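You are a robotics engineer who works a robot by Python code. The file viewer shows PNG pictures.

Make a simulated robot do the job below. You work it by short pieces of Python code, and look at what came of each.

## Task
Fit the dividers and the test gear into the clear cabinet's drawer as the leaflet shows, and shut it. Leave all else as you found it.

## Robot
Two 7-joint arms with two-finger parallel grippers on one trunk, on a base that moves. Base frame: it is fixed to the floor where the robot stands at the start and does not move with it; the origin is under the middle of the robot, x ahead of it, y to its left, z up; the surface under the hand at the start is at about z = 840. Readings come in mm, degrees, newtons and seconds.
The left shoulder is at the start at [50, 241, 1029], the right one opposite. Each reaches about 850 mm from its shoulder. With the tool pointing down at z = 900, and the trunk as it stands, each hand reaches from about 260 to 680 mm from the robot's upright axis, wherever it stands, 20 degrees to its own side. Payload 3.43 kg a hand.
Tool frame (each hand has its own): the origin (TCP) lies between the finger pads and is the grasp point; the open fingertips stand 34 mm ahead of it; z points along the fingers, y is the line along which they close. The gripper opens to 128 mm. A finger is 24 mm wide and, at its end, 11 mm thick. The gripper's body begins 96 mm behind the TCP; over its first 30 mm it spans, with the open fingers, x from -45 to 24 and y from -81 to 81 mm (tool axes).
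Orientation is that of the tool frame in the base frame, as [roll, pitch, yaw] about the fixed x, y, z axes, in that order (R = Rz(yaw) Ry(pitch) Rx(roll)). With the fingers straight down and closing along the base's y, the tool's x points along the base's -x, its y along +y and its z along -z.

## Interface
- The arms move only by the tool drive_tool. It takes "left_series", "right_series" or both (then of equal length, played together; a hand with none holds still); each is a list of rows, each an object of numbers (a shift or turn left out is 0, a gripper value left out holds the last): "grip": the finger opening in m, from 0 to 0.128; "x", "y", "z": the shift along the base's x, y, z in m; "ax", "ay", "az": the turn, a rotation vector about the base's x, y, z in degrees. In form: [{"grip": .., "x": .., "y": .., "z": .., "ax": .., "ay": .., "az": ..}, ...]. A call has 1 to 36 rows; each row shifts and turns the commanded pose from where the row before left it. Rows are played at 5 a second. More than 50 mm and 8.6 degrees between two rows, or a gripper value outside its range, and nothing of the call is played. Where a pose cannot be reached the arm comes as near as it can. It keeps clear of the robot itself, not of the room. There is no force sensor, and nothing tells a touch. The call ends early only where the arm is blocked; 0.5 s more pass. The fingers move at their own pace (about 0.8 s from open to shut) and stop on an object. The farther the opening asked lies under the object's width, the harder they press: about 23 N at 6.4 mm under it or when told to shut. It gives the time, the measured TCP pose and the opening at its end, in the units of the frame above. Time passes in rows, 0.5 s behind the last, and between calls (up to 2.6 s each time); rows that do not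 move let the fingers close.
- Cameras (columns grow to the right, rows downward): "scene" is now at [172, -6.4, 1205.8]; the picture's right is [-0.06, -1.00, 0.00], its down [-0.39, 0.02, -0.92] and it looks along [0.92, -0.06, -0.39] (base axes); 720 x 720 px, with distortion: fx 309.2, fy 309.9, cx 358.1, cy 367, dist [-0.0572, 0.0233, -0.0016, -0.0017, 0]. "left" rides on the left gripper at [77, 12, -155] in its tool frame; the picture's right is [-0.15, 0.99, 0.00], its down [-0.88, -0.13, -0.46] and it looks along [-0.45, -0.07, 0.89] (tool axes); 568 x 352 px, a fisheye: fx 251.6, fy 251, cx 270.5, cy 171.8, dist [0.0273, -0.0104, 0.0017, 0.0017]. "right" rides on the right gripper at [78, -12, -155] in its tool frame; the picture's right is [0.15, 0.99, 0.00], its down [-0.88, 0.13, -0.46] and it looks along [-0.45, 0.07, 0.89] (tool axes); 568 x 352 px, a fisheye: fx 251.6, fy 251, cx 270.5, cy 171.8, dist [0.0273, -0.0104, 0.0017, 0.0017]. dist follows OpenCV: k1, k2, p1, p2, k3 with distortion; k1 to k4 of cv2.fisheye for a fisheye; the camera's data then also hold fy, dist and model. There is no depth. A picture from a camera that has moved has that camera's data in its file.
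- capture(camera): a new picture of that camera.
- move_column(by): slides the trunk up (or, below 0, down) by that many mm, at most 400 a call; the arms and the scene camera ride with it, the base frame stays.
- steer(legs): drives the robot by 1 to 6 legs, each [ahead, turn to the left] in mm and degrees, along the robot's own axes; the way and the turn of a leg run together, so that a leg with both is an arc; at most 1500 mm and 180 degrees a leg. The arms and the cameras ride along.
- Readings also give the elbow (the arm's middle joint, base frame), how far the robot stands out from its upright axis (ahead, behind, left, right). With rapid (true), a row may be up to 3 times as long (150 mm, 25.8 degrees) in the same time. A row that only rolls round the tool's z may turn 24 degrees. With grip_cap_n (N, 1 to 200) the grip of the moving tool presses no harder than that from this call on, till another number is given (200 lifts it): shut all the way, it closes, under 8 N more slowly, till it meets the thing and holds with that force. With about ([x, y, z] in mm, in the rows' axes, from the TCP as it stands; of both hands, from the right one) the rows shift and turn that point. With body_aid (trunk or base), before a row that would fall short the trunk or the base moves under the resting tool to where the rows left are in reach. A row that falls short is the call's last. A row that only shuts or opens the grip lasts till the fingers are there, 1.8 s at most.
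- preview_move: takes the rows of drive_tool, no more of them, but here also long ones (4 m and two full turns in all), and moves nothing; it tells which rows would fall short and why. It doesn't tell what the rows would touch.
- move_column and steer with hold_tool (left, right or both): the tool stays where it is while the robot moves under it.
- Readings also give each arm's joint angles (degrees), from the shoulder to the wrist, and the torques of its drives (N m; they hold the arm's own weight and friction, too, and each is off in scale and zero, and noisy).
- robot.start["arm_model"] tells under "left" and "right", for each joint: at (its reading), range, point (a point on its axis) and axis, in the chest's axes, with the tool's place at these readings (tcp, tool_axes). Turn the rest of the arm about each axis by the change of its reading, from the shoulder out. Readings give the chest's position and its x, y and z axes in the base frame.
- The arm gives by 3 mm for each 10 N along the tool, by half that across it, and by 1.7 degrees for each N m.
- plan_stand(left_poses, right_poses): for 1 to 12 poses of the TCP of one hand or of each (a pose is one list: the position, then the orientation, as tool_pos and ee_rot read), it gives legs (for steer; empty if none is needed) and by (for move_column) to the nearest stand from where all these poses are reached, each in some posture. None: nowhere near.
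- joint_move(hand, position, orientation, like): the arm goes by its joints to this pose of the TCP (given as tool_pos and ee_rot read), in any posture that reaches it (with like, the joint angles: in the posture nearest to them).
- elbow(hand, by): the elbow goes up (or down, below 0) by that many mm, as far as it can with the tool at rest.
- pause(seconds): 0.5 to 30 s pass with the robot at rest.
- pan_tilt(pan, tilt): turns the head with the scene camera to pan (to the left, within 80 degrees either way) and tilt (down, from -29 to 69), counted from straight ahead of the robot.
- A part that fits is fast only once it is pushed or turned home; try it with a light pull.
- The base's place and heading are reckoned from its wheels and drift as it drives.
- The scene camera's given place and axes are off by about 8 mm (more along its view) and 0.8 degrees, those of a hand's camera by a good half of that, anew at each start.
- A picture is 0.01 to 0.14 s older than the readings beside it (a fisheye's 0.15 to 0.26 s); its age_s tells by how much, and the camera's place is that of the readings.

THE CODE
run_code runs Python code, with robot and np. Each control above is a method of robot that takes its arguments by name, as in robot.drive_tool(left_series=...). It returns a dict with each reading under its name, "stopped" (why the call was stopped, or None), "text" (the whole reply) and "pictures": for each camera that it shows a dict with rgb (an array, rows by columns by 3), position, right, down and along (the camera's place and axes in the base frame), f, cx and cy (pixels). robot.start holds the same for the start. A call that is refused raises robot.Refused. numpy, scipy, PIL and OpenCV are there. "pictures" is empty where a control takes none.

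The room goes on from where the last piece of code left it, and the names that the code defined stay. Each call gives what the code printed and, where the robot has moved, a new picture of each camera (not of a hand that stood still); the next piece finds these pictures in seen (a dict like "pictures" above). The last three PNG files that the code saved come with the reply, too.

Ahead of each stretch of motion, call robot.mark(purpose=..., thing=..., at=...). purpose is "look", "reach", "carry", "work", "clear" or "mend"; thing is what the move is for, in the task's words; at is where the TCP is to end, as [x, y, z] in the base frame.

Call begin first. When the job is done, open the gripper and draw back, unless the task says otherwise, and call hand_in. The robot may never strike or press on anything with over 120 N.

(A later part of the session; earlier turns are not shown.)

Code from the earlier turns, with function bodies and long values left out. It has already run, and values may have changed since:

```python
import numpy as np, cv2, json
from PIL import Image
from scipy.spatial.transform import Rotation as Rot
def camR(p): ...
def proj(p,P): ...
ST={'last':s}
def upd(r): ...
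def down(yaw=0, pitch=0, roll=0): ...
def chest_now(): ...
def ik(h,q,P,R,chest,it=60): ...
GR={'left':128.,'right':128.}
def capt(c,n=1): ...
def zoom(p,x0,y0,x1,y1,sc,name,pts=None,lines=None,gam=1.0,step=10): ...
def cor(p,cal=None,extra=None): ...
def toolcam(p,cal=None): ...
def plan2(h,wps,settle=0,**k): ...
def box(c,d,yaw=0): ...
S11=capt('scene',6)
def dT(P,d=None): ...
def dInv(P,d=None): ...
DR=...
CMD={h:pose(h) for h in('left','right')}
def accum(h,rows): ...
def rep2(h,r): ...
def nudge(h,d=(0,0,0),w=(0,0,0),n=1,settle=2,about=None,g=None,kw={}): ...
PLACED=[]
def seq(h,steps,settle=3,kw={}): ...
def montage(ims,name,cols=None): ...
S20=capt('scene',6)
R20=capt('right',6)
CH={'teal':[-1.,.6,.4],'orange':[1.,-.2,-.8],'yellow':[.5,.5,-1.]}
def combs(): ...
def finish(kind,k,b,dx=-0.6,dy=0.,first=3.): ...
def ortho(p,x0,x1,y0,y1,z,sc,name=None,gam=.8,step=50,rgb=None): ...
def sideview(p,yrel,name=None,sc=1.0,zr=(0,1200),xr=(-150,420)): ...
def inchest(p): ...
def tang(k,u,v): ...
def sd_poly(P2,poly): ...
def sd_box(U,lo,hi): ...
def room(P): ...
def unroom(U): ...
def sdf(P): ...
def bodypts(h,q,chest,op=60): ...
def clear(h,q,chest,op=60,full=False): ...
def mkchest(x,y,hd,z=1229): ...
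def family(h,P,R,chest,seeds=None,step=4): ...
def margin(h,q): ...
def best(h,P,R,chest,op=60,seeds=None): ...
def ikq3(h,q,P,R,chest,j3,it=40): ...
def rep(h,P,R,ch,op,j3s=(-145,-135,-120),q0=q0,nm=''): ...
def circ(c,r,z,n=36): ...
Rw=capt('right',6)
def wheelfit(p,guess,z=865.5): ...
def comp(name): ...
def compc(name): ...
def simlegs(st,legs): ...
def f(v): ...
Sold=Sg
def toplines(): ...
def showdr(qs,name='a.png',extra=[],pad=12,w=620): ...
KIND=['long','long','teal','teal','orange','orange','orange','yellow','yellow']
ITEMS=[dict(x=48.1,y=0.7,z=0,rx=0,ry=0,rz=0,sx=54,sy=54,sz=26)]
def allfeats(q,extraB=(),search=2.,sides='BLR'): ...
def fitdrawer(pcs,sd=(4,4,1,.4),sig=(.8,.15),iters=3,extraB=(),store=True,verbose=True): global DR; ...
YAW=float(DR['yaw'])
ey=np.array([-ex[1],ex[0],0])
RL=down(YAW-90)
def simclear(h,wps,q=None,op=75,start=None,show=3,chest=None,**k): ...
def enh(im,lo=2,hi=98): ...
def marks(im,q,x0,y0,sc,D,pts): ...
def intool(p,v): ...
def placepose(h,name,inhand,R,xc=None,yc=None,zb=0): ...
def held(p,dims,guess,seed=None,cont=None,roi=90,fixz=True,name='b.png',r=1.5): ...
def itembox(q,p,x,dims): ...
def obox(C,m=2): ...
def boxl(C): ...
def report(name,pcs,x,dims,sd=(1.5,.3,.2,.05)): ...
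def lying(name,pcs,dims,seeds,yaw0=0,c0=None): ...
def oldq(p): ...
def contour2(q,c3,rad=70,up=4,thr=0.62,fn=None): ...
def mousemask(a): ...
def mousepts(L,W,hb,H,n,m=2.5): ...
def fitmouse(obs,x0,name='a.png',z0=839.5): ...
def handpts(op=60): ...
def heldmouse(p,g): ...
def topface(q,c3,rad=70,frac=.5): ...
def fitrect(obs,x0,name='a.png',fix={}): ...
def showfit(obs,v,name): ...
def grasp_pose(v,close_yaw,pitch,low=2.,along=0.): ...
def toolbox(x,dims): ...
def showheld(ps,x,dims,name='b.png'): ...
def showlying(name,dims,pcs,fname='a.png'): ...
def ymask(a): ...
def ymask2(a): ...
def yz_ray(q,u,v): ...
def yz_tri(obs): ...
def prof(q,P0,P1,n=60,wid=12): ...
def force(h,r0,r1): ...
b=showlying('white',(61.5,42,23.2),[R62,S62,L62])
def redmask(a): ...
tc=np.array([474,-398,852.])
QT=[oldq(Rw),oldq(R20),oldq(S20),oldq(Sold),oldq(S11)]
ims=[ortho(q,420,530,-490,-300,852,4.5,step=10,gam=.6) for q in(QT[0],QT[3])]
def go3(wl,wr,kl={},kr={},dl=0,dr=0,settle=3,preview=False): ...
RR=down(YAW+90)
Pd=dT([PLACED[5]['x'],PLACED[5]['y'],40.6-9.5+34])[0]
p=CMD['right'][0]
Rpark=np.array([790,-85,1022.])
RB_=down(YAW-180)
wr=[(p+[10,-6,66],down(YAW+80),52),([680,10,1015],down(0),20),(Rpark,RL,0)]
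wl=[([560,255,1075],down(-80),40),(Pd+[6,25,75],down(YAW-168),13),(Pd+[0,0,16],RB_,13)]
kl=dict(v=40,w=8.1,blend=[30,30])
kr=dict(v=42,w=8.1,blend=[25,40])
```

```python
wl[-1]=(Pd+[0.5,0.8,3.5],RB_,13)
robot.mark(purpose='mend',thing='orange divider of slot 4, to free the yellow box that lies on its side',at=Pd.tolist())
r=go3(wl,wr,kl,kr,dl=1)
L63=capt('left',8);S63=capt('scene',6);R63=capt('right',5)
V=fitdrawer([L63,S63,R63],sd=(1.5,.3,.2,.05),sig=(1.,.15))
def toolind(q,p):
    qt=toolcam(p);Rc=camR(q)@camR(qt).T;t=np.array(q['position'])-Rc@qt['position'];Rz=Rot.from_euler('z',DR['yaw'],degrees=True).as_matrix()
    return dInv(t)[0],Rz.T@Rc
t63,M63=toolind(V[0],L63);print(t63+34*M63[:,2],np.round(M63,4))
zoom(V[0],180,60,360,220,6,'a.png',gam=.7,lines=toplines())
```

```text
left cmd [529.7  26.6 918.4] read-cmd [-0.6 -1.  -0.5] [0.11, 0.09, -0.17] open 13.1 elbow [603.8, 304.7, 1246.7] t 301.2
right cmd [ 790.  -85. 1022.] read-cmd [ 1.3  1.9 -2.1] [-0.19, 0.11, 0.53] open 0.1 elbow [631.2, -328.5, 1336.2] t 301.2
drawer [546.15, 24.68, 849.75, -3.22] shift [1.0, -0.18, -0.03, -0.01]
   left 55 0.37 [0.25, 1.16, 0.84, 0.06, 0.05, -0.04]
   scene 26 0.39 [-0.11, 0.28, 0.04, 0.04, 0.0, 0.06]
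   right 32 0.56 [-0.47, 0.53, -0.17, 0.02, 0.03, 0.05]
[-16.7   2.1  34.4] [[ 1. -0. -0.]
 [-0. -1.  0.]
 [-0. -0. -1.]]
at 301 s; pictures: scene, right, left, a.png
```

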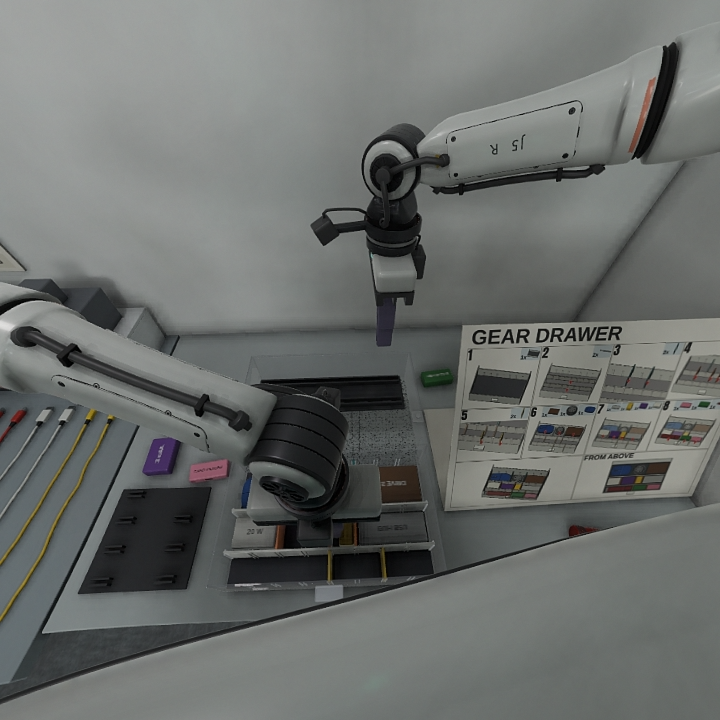

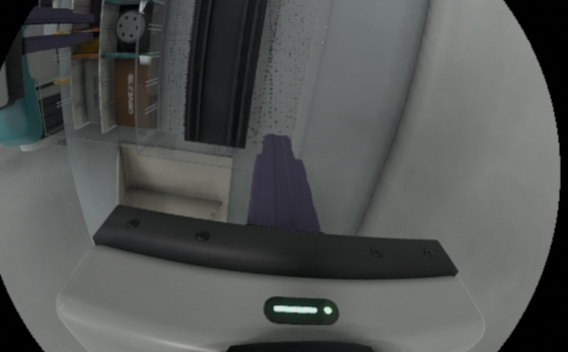

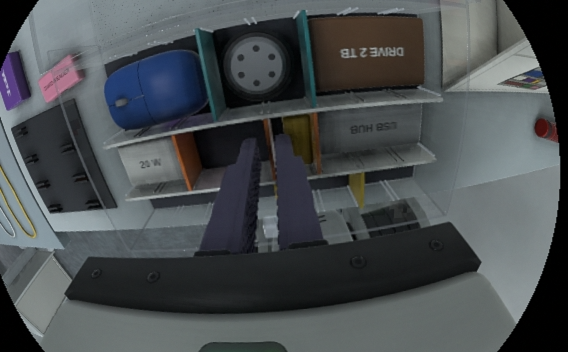

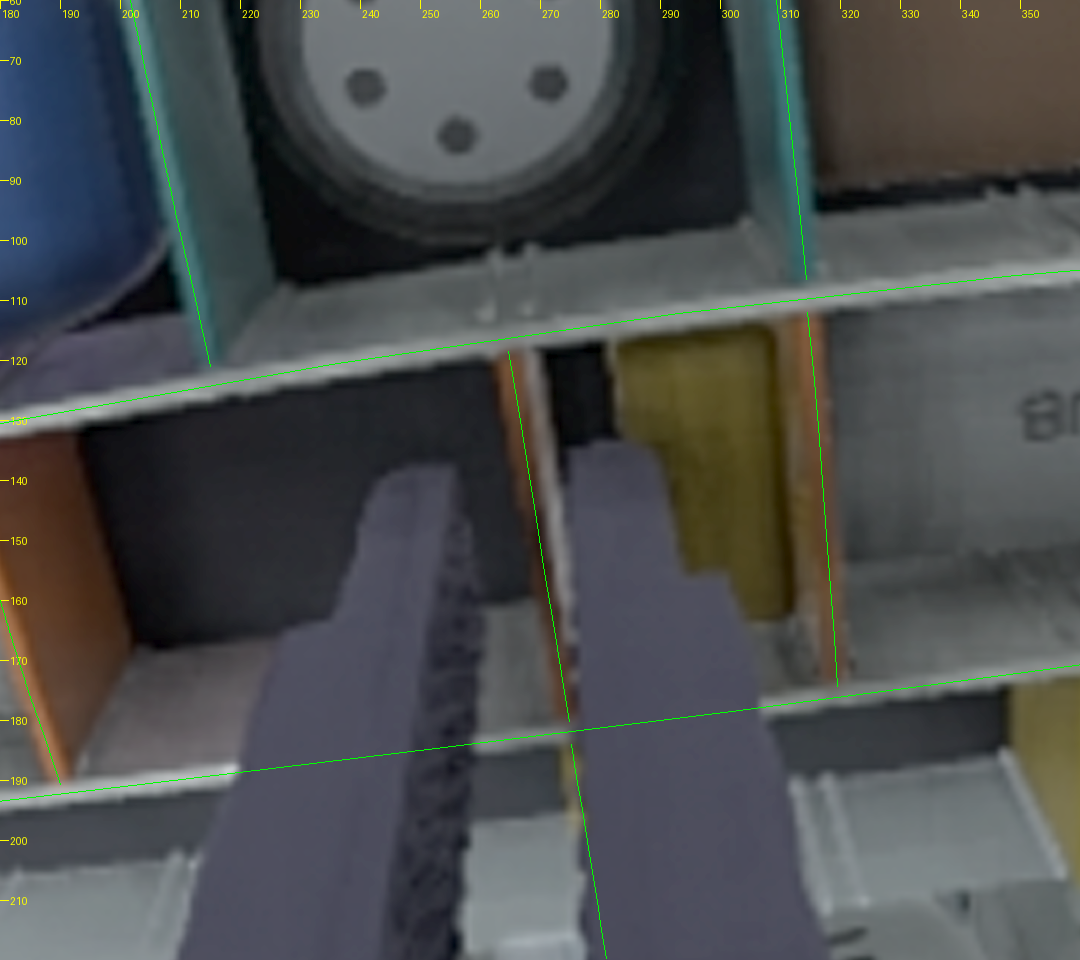

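```python
r=seq('left',[([0.6,-1.9,-3.2],[0,0,0.15],None,1)],settle=3)
L64=capt('left',8)
V=fitdrawer([L64],sd=(.01,.01,.01,.001),sig=(1.5,.15),store=False)
t64,M64=toolind(V[0],L64);print(t64+34*M64[:,2],np.degrees(M64[1,0]),np.degrees(M64[0,2]),np.degrees(M64[1,2]))
def divider_in_tool(p,b0,q=None):
    """y and turn of the divider's top in the tool frame, by its colour"""
    qt=toolcam(p);g=qt['rgb'].astype(float)@CH['orange'];out=[]
    for x_ in(22,16):
        ys=np.arange(-5,5,.1);v=np.mean([[cv2.getRectSubPix(g.astype(np.float32),(1,1),tuple(map(float,proj(qt,[x_+d,y,b0])[0])))[0,0] for y in ys] for d in(-2,0,2)],0)
        w=np.clip(v-(v.min()+.4*(v.max()-v.min())),0,None);out.append(round(float((ys*w).sum()/w.sum()),2))
    return out
print(divider_in_tool(L64,34-9.4))
zoom(V[0],230,100,310,200,9,'a.png',gam=.7,lines=toplines())
```

```text
left cmd [530.2  24.7 915.2] read-cmd [-0.5 -0.1  0.2] [0.11, 0.09, -0.32] open 13.1 elbow [604.0, 298.2, 1245.8] t 302.1
drawer [546.15, 24.68, 849.75, -3.22] shift [-0.0, -0.0, -0.0, -0.0]
   left 54 0.32 [0.72, 0.15, 1.41, 0.05, 0.06, 0.14]
[-15.3  -0.5  32.1] -0.09225963322907046 -0.01125816397060777 0.037441776924467006
[-0.24, -0.55]
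at 302 s; pictures: scene, a.png
```

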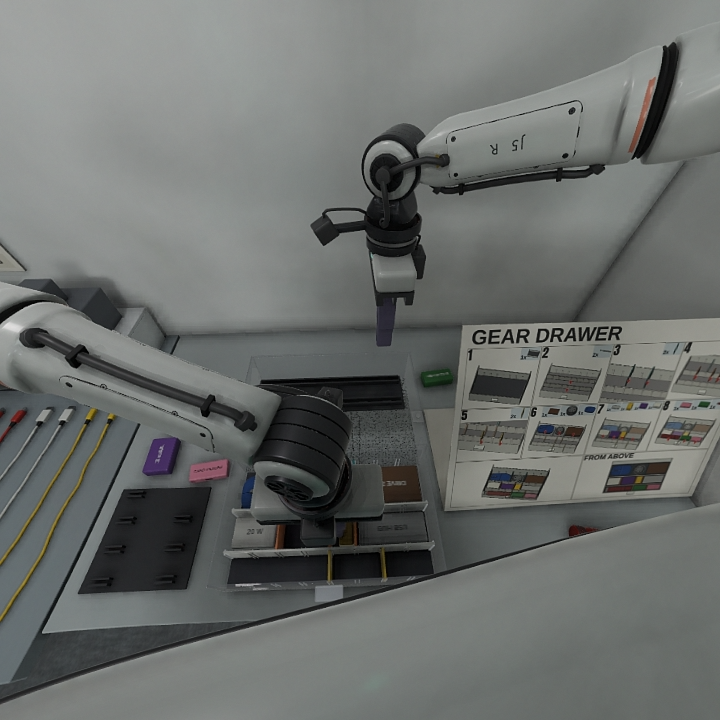

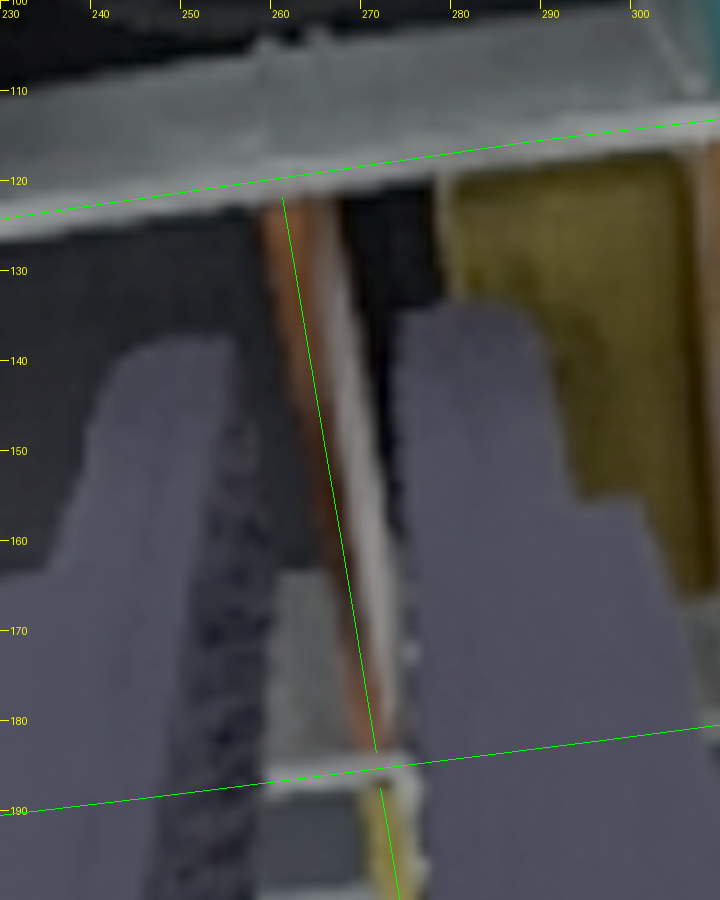

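```python
r0=nudge('left',0.35*ey+[0,0,-1.0],g=0,settle=1,kw=dict(grip_cap_n=200))
L65=capt('left',8);S65=capt('scene',6);R65=capt('right',6);print('force',force('left',L64['r'],r0))
V=fitdrawer([L65],sd=(.01,.01,.01,.001),sig=(1.5,.15),store=False);t65,M65=toolind(V[0],L65);print(t65+34*M65[:,2]);P65=CMD['left'][0].copy()
r=nudge('left',(0,0,10),n=2,settle=3);print('force',force('left',L64['r'],r))
L66=capt('left',8);S66=capt('scene',6);R66=capt('right',6)
def diffim(a,b,box_,sc=4):
    x0,y0,x1,y1=box_;d=np.abs(a['rgb'].astype(float)-b['rgb'].astype(float)).max(2)[y0:y1,x0:x1]
    return Image.fromarray(np.clip(d*6,0,255).astype(np.uint8)).convert('RGB').resize(((x1-x0)*sc,(y1-y0)*sc))
montage([diffim(S65,S66,(220,470,440,600)),zoom(S66,220,470,440,600,4,None,gam=.7)],'a.png',2)
montage([diffim(R65,R66,(40,0,170,150),5),zoom(R66,40,0,170,150,5,None,gam=.7)],'b.png',2)
```

```text
left cmd [530.2  25.  914.2] read-cmd [-0.8 -0.   0. ] [0.11, 0.09, -0.32] open 2.0 elbow [604.8, 299.8, 1248.5] t 303.2
force [-0.1  0.1  0.6]
drawer [546.15, 24.68, 849.75, -3.22] shift [-0.0, 0.0, -0.0, -0.0]
   left 49 0.26 [1.05, -0.22, 2.21, -0.09, 0.09, 0.03]
[-15.3  -0.5  31.2]
left cmd [530.2  25.  924.2] read-cmd [-0.2  0.4  1.1] [0.11, 0.09, -0.32] open 2.0 elbow [603.4, 300.4, 1256.3] t 304.3
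force [-0.1  0.3  2.6]
at 304 s; pictures: scene, left, a.png, b.png
```

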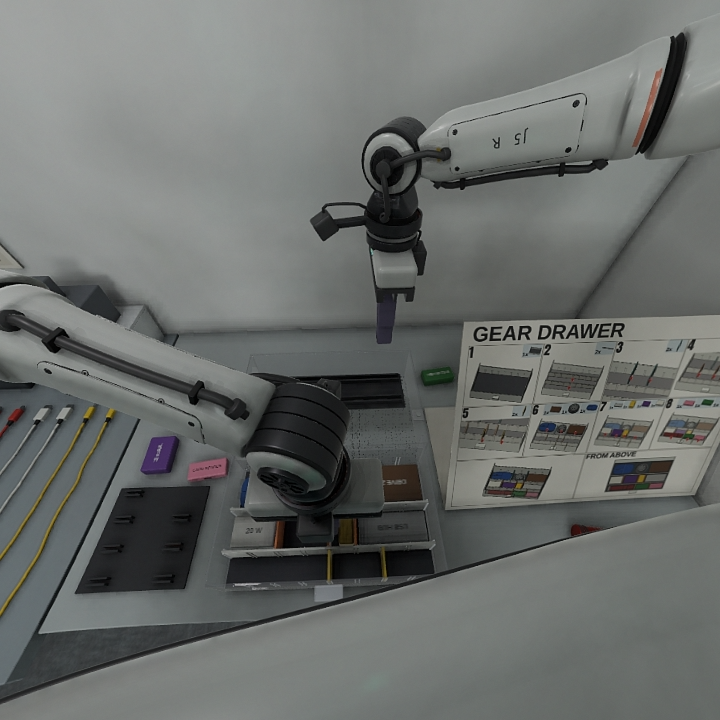

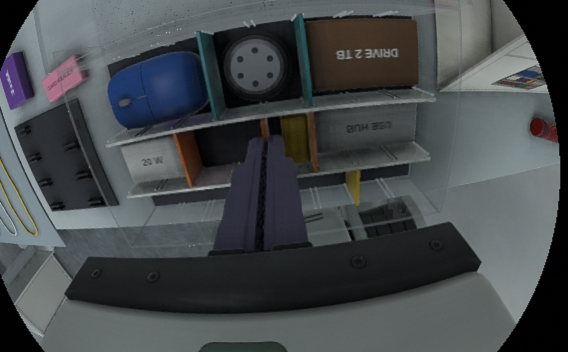

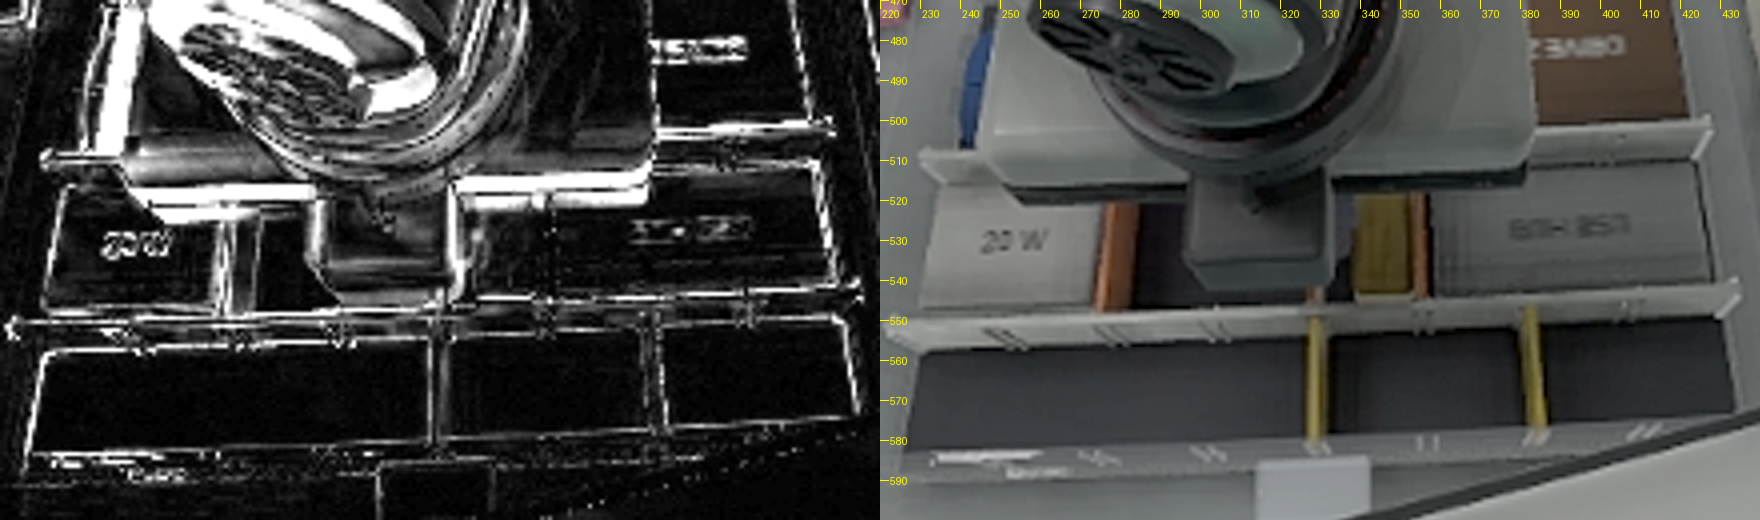

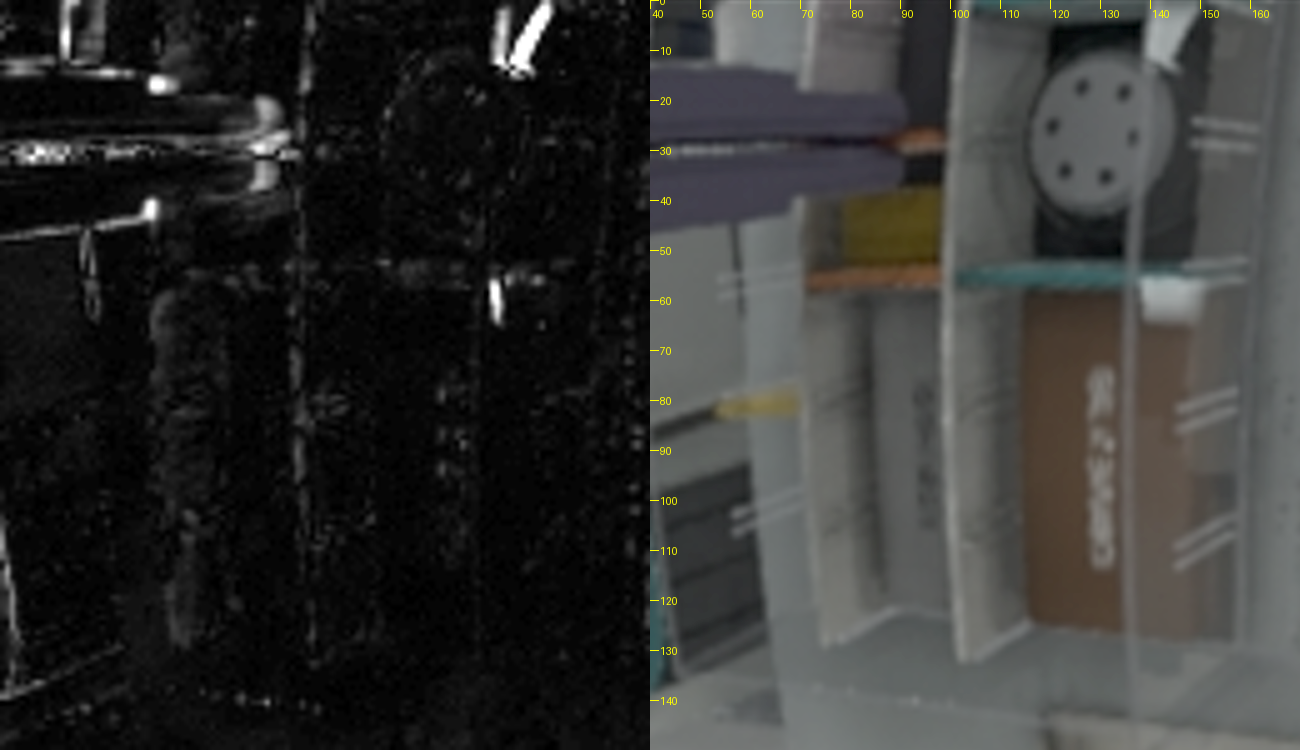

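```python
DIV=PLACED.pop(5);KIND.pop(5)
p=CMD['left'][0];Lpark=np.array([545,285,1005.])
Pt=dT([-16,-7.5,37+34])[0]
wl=[(p+[0,0,62],RB_),(Lpark,RB_)]
wr=[(Pt*[1,1,0]+[20,-5,1010],RL),(Pt,RL)]
kl=dict(v=26,blend=14);kr=dict(v=38,blend=35)
go3(wl,wr,kl,kr,dr=5,preview=True);simclear('right',wr,show=0,op=1,**kr)
```

```text
19 rows; hands apart (52, 8, 'cam', 'cam') [ 110.   70. -108.  140.   95.  -86. -121.] [ 116.    0. -123.  126.  -85.   50.   36.]
every row is in reach
11 rows, err 0.0 {'h:leaflet': (48, 'body', 0), 'h:cab': (44, 'finger', 3)}
at 304 s; pictures: scene
```

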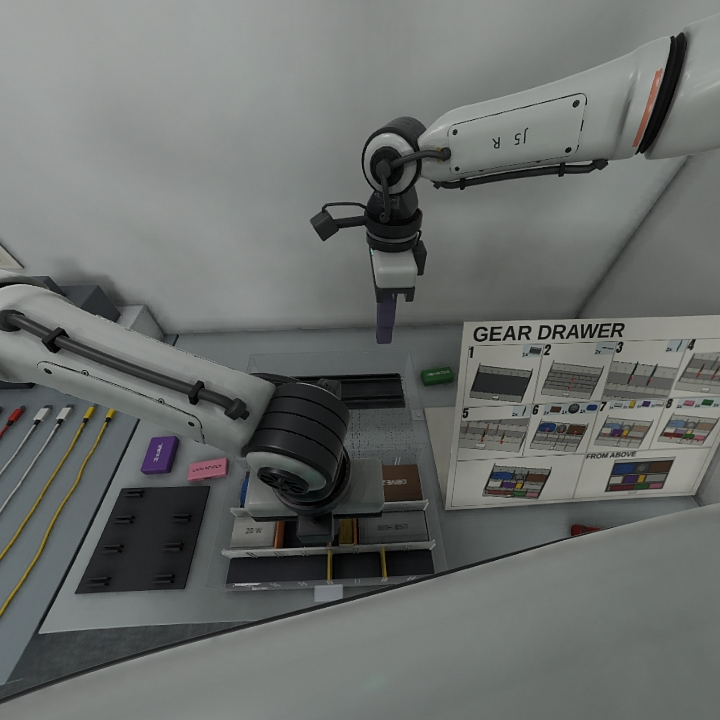

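```python
Lpark=np.array([575,280,1005.]);wl=[(p+[0,0,68],RB_),(Lpark,RB_)]
robot.mark(purpose='mend',thing='yellow box that lies on its side',at=Pt.tolist())
r=go3(wl,wr,kl,kr,dr=7)
R67=capt('right',10);S67=capt('scene',6);L67=capt('left',8)
V=fitdrawer([R67,S67,L67],sd=(1.5,.3,.2,.05),sig=(1.,.15))
t67,M67=toolind(V[0],R67);print(t67+34*M67[:,2])
yb=lambda y0,y1,h:[(dT(l),(255,255,0)) for l in box([-16,(y0+y1)/2,h/2],[43,y1-y0,h])]
zoom(V[0],220,70,330,190,8,'a.png',gam=.6,lines=yb(-32.4,-12.5,27.3))
u,v=proj(V[2],dT([-16,-15,20]))[0];zoom(V[2],u-35,v-30,u+35,v+30,12,'b.png',gam=.6,lines=yb(-32.4,-12.5,27.3))
```

```text
left cmd [ 575.  280. 1005.] read-cmd [ 0.4 -1.3 -2.2] [0.11, 0.09, -0.17] open 2.0 elbow [415.4, 531.4, 1268.8] t 308.6
right cmd [529.8  18.1 920.8] read-cmd [ 1.1 -1.1 -3.7] [-0.1, 0.01, 0.53] open 0.1 elbow [636.9, -183.1, 1347.4] t 308.6
drawer [545.51, 24.74, 849.76, -3.21] shift [-0.64, 0.02, 0.01, 0.01]
   right 46 0.53 [0.49, -0.31, -0.88, -0.03, 0.13, -0.09]
   scene 22 0.35 [-0.06, 0.5, 0.18, 0.05, 0.04, 0.03]
   left 37 0.14 [-0.15, -0.45, 0.49, -0.12, 0.09, 0.03]
[-15.3  -6.9  34.1]
at 309 s; pictures: scene, right, left, a.png, b.png
```

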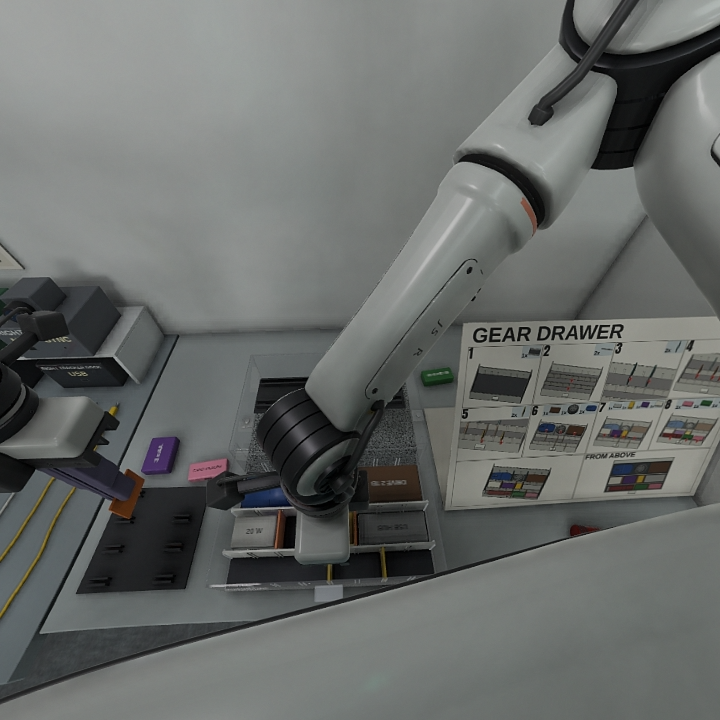

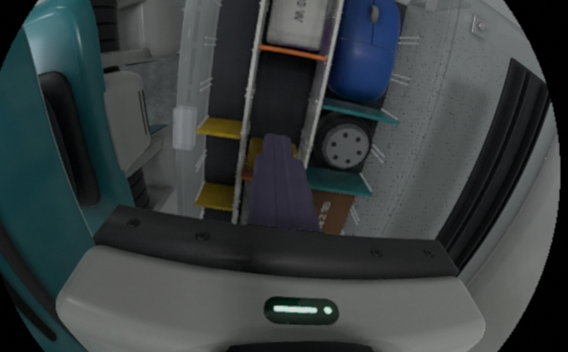

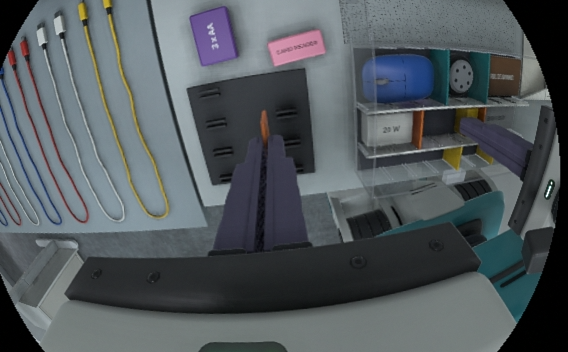

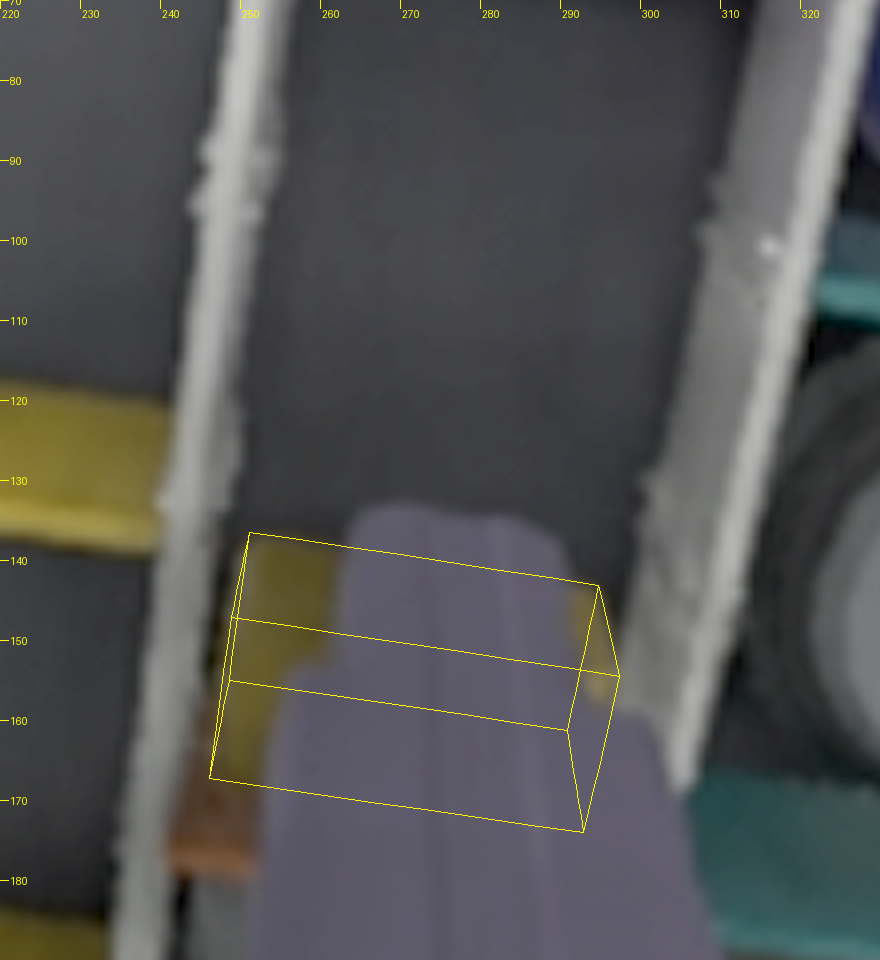

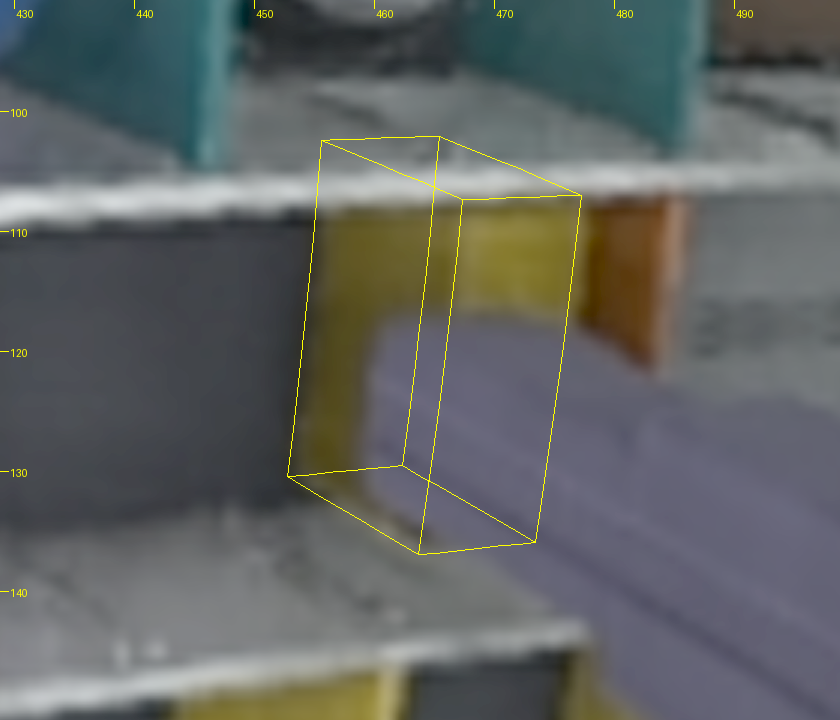

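```python
r=seq('right',[([-1.0,-1.0,-4],[0,0,0],None,1),([0,0,-3.2],[0,0,0],None,1)],settle=3);print('force',force('right',R67['r'],r))
R68=capt('right',8);L68=capt('left',8)
V=fitdrawer([R68,L68],sd=(1.,.3,.2,.05),sig=(1.,.15));t68,M68=toolind(V[0],R68);print(t68+34*M68[:,2])
u,v=proj(V[1],dT([-16,-15,20]))[0];zoom(V[1],u-35,v-30,u+35,v+30,12,'b.png',gam=.6,lines=yb(-32.4,-12.5,27.3))
```

```text
right cmd [528.7  17.2 913.6] read-cmd [ 0.5  1.1 -0.7] [-0.2, 0.01, 0.63] open 0.1 elbow [637.8, -181.0, 1345.5] t 309.7
force [-0.2 -0.1  4.7]
drawer [545.21, 24.69, 849.74, -3.2] shift [-0.3, -0.07, -0.02, 0.01]
   right 46 0.59 [0.6, 1.21, -0.18, 0.07, 0.1, -0.08]
   left 37 0.21 [-0.26, -0.43, 0.59, -0.11, 0.1, 0.03]
[-17.1  -7.4  29.5]
at 310 s; pictures: scene, right, b.png
```

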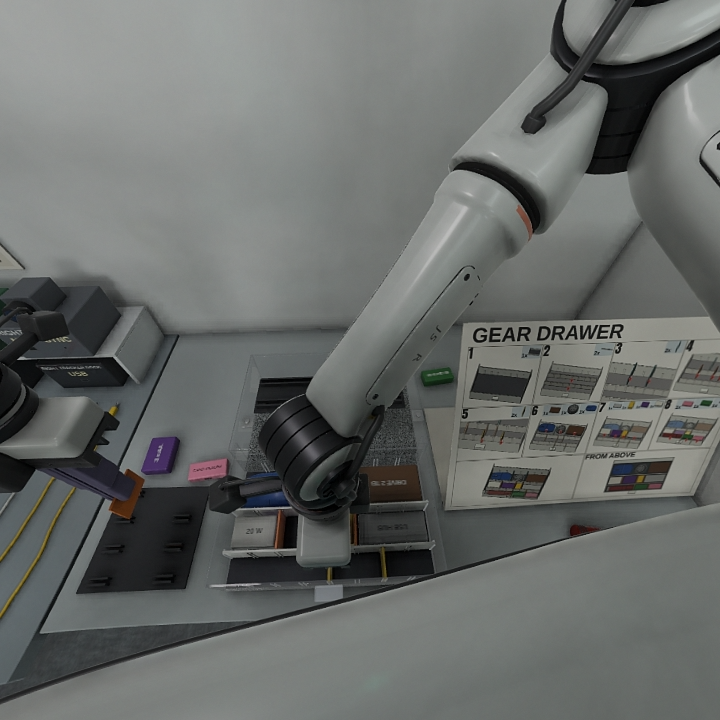

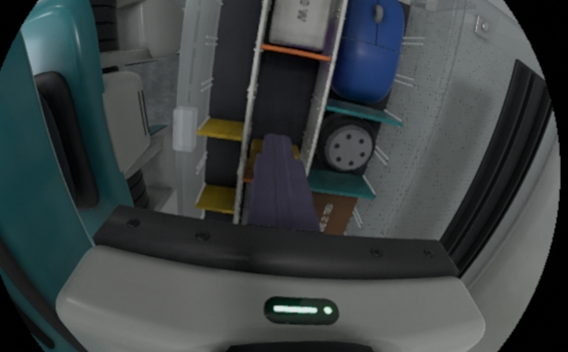

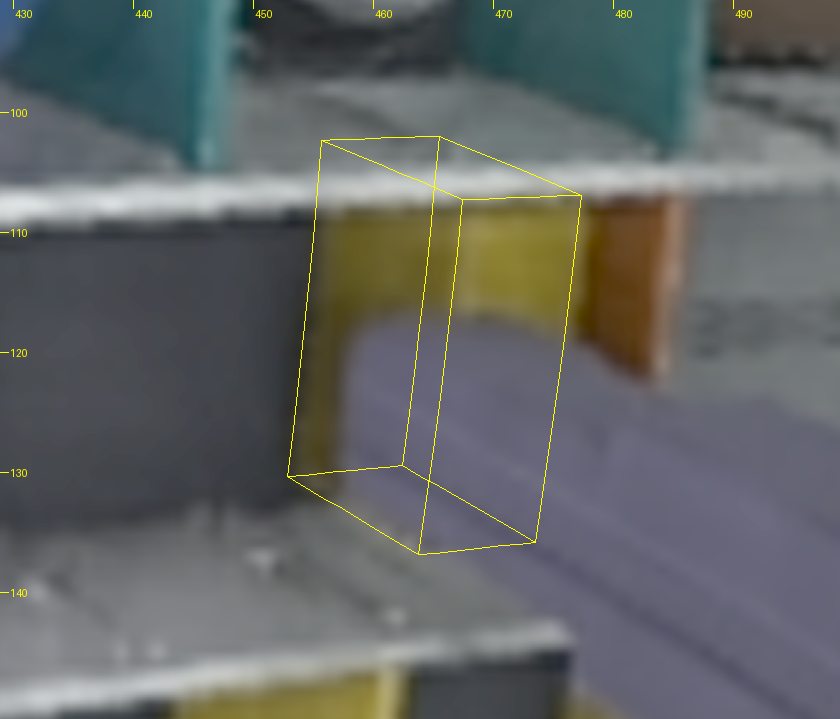

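```python
import inspect
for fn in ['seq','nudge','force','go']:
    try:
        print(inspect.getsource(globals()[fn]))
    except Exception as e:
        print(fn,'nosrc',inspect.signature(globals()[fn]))
Sa=capt('scene',3);Ra=capt('right',3);La=capt('left',3)
Image.fromarray(Sa['rgb']).save('a.png');Image.fromarray(Ra['rgb']).resize((1136,704)).save('b.png');Image.fromarray(La['rgb']).resize((1136,704)).save('c.png')
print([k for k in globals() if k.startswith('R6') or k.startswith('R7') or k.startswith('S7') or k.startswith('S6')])
```

```text
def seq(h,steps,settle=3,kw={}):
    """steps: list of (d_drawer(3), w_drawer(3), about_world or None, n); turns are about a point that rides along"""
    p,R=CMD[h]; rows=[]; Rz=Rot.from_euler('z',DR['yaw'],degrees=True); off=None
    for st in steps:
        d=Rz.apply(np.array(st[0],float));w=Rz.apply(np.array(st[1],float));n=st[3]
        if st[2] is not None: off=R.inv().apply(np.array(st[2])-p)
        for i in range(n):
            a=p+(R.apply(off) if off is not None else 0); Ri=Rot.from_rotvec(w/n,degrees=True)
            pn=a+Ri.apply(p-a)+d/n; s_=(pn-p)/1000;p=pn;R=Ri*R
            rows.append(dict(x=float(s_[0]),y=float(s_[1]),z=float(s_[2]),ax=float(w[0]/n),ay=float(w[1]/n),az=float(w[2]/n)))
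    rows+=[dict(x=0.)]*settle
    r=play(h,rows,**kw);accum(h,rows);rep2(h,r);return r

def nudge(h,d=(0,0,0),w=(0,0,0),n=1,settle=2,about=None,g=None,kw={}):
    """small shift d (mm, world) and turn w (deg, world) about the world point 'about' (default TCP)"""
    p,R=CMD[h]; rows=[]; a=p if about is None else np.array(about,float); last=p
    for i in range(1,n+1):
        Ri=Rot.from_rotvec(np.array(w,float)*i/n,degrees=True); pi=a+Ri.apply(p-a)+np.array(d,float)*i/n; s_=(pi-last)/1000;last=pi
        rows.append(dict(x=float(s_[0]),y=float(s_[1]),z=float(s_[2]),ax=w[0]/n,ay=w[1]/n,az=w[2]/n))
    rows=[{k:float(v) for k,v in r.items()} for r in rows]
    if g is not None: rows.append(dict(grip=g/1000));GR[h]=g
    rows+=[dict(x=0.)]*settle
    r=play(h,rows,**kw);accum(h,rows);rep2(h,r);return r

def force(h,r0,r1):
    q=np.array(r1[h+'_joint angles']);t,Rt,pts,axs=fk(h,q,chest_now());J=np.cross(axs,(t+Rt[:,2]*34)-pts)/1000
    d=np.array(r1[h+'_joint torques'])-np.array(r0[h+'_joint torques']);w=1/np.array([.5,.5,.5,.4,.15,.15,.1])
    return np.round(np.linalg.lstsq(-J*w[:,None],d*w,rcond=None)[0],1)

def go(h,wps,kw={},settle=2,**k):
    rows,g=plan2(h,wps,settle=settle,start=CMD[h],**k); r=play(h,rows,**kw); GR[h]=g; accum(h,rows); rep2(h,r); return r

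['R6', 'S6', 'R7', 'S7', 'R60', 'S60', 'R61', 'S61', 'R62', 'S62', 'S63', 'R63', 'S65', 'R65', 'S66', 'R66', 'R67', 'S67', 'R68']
at 310 s; pictures: a.png, b.png, c.png
```

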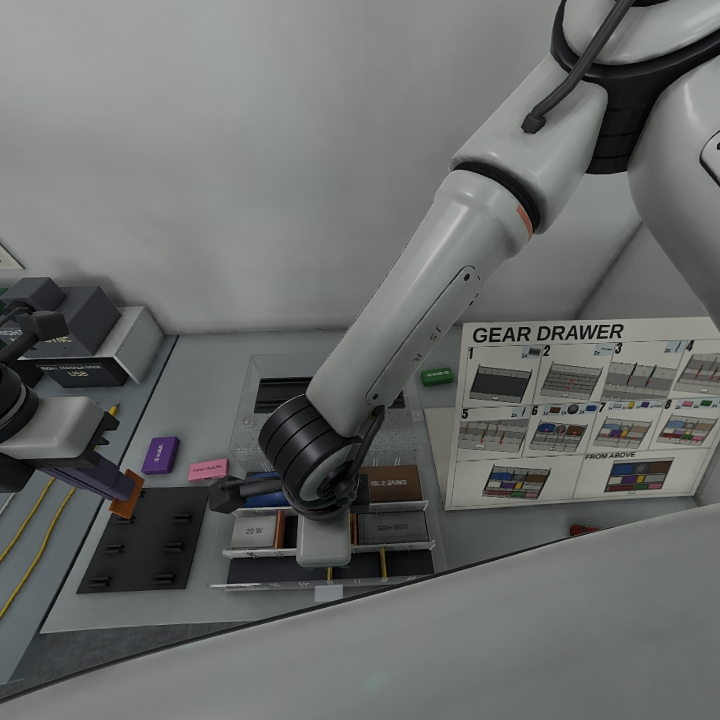

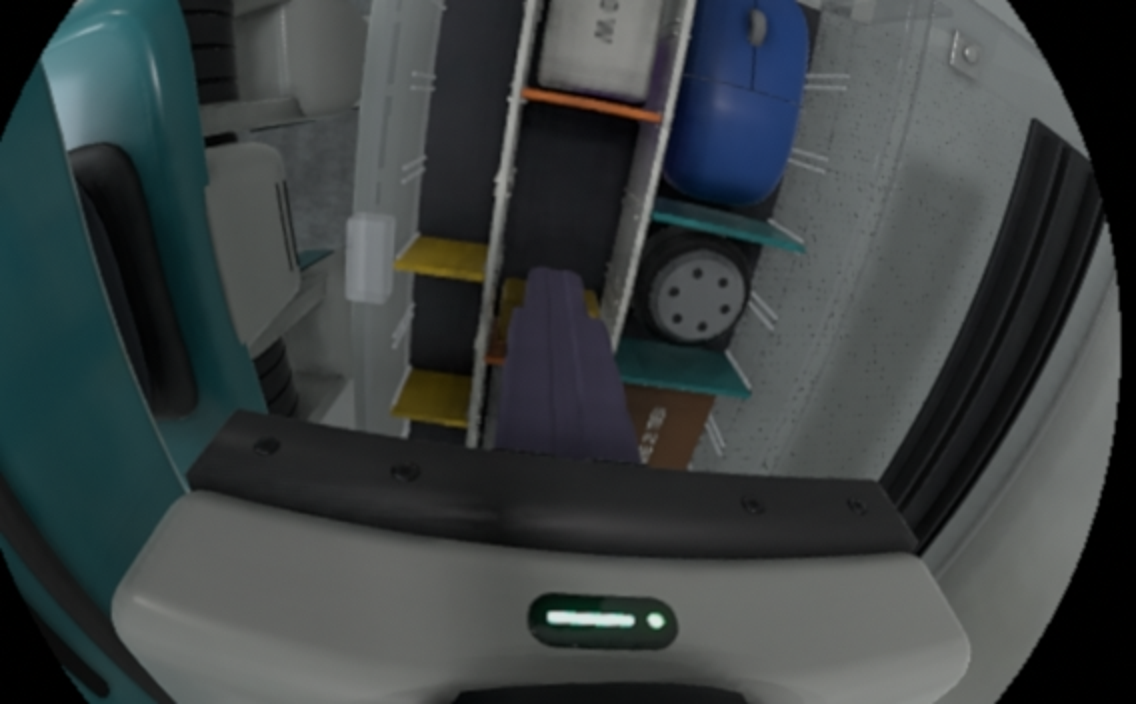

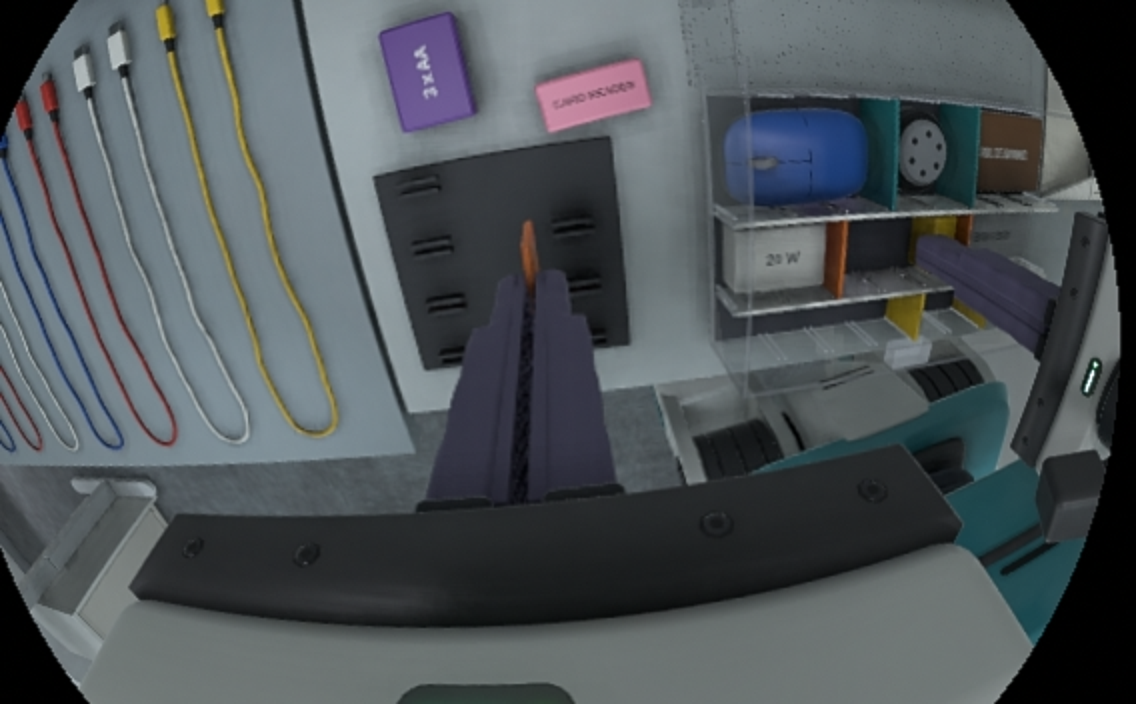

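```python
r0_=Ra['r']
th=np.radians(np.linspace(0,55,12)-14.4); P=np.c_[26.8*np.sin(th),26.8*np.cos(th)]
steps=[([0,d[0],d[1]],[0,0,0],None,1) for d in np.diff(P,axis=0)]
yend=-12.5+P[-1,0]; print('right face after arc',yend,P[-1,1])
steps.append(([0,19.5-yend,1.0],[0,0,0],None,5))
tot=sum(np.array(s[0],float) for s in steps);print(tot)
robot.mark(purpose='mend',thing='yellow test gear box',at=[float(v) for v in CMD['right'][0]+Rot.from_euler('z',DR['yaw'],degrees=True).apply(tot)])
r=seq('right',steps,settle=2)
R69=capt('right',3);L69=capt('left',3);S69=capt('scene',2)
Image.fromarray(R69['rgb']).resize((1136,704)).save('b.png');Image.fromarray(L69['rgb']).resize((1136,704)).save('c.png')
print(force('right',r0_,R69['r']))
```

```text
right face after arc 4.940749022724805 20.348471036574807
[ 0.  38.7 -4.6]
right cmd [530.9  55.8 908.9] read-cmd [-1.1  0.9 -0.2] [-0.19, 0.11, 0.63] open 0.1 elbow [635.6, -152.4, 1332.9] t 313.4
[ 0.2 -0.5 -3.2]
at 313 s; pictures: scene, right, b.png, c.png
```

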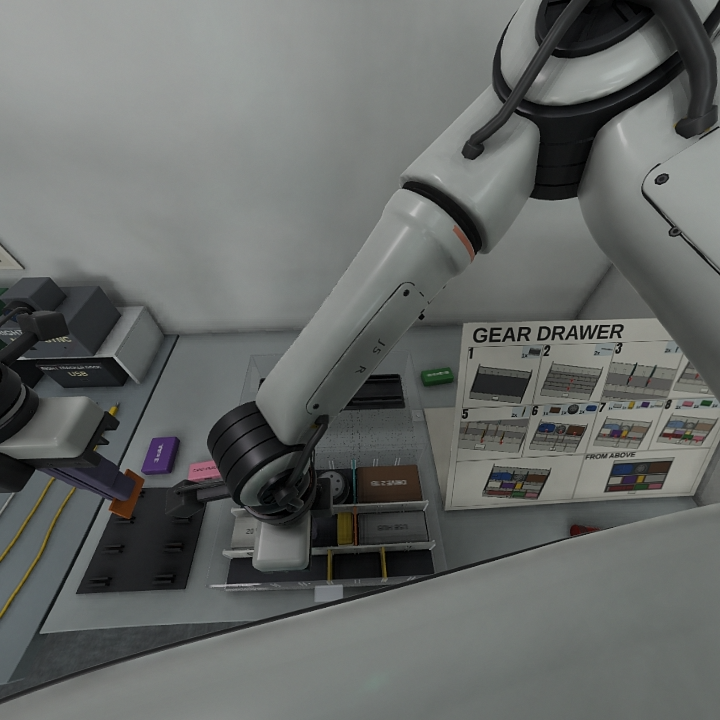

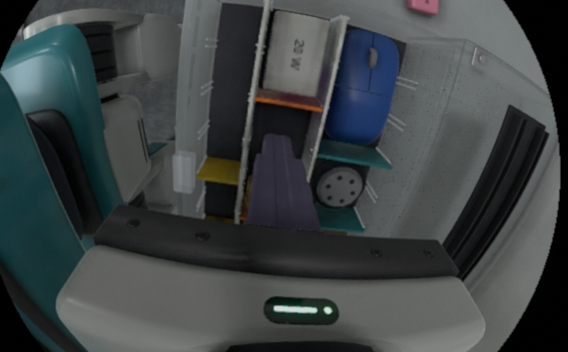

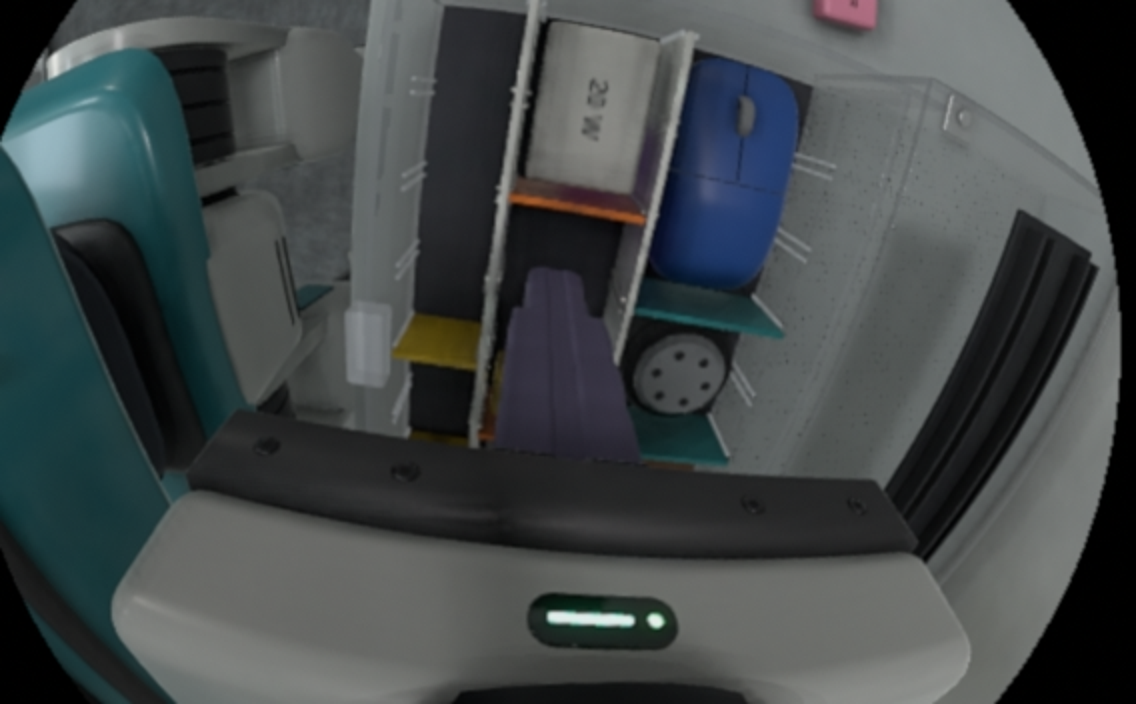

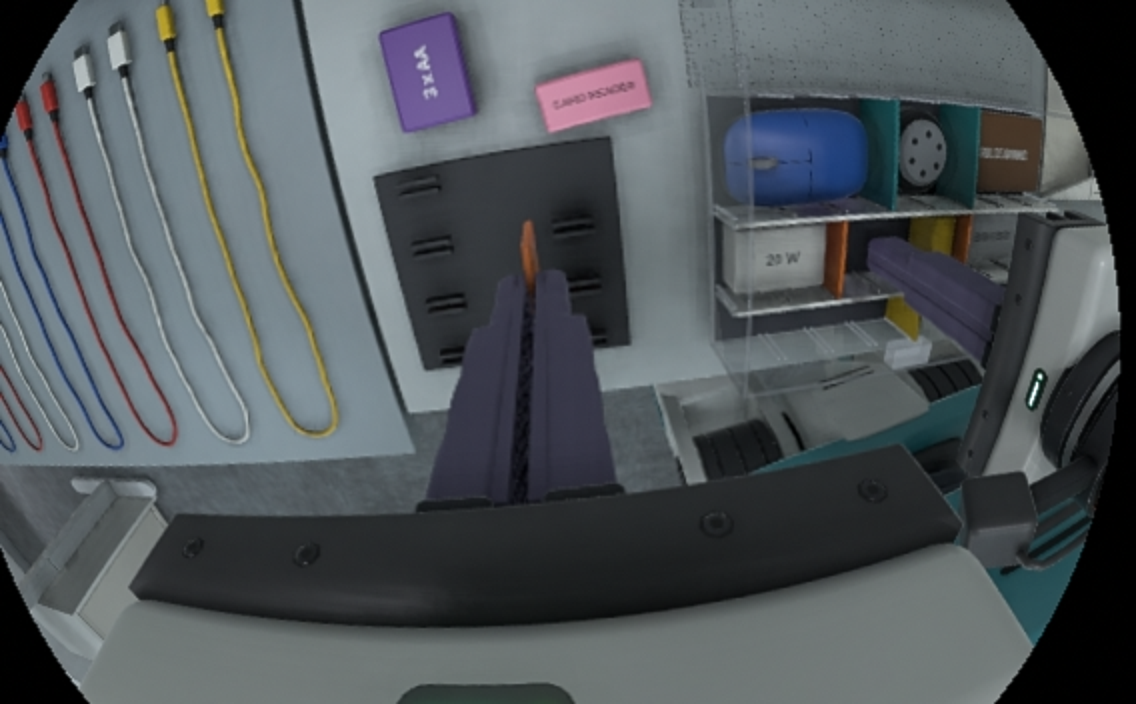

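```python
S69=capt('scene',6)
V=fitdrawer([S69,L69,R69],sd=(1,.3,.2,.05),store=False)
ims=[]
for q in V[:2]+[cor(La)]:
    c=dT([-16,-15,15])[0];u,v=proj(q,c)[0];s=q['f']*55/np.linalg.norm(c-q['position'])
    ims.append(zoom(q,u-s,v-s,u+s,v+s,280/s,None,gam=.7).resize((560,560)))
for q in V[:2]:
    c=dT([-16,-15,15])[0];u,v=proj(q,c)[0];s=q['f']*55/np.linalg.norm(c-q['position'])
    ims.append(zoom(q,u-s,v-s,u+s,v+s,280/s,None,gam=.7,lines=yb(-32.4,-12.5,27.3)).resize((560,560)))
montage(ims,'a.png',3)
t_,M_=toolind(V[2],R69);print(t_+M_@[0,0,34])
```

```text
drawer [545.23, 24.76, 849.7, -3.2] shift [0.02, 0.08, -0.04, 0.0]
   scene 40 0.59 [0.04, 0.29, -0.23, 0.06, 0.07, 0.03]
   left 30 0.24 [-0.28, -0.37, 0.36, -0.12, 0.1, 0.03]
   right 36 0.66 [0.2, -0.47, 0.59, -0.08, 0.19, -0.08]
[-18.5  30.7  25. ]
at 313 s; pictures: a.png
```

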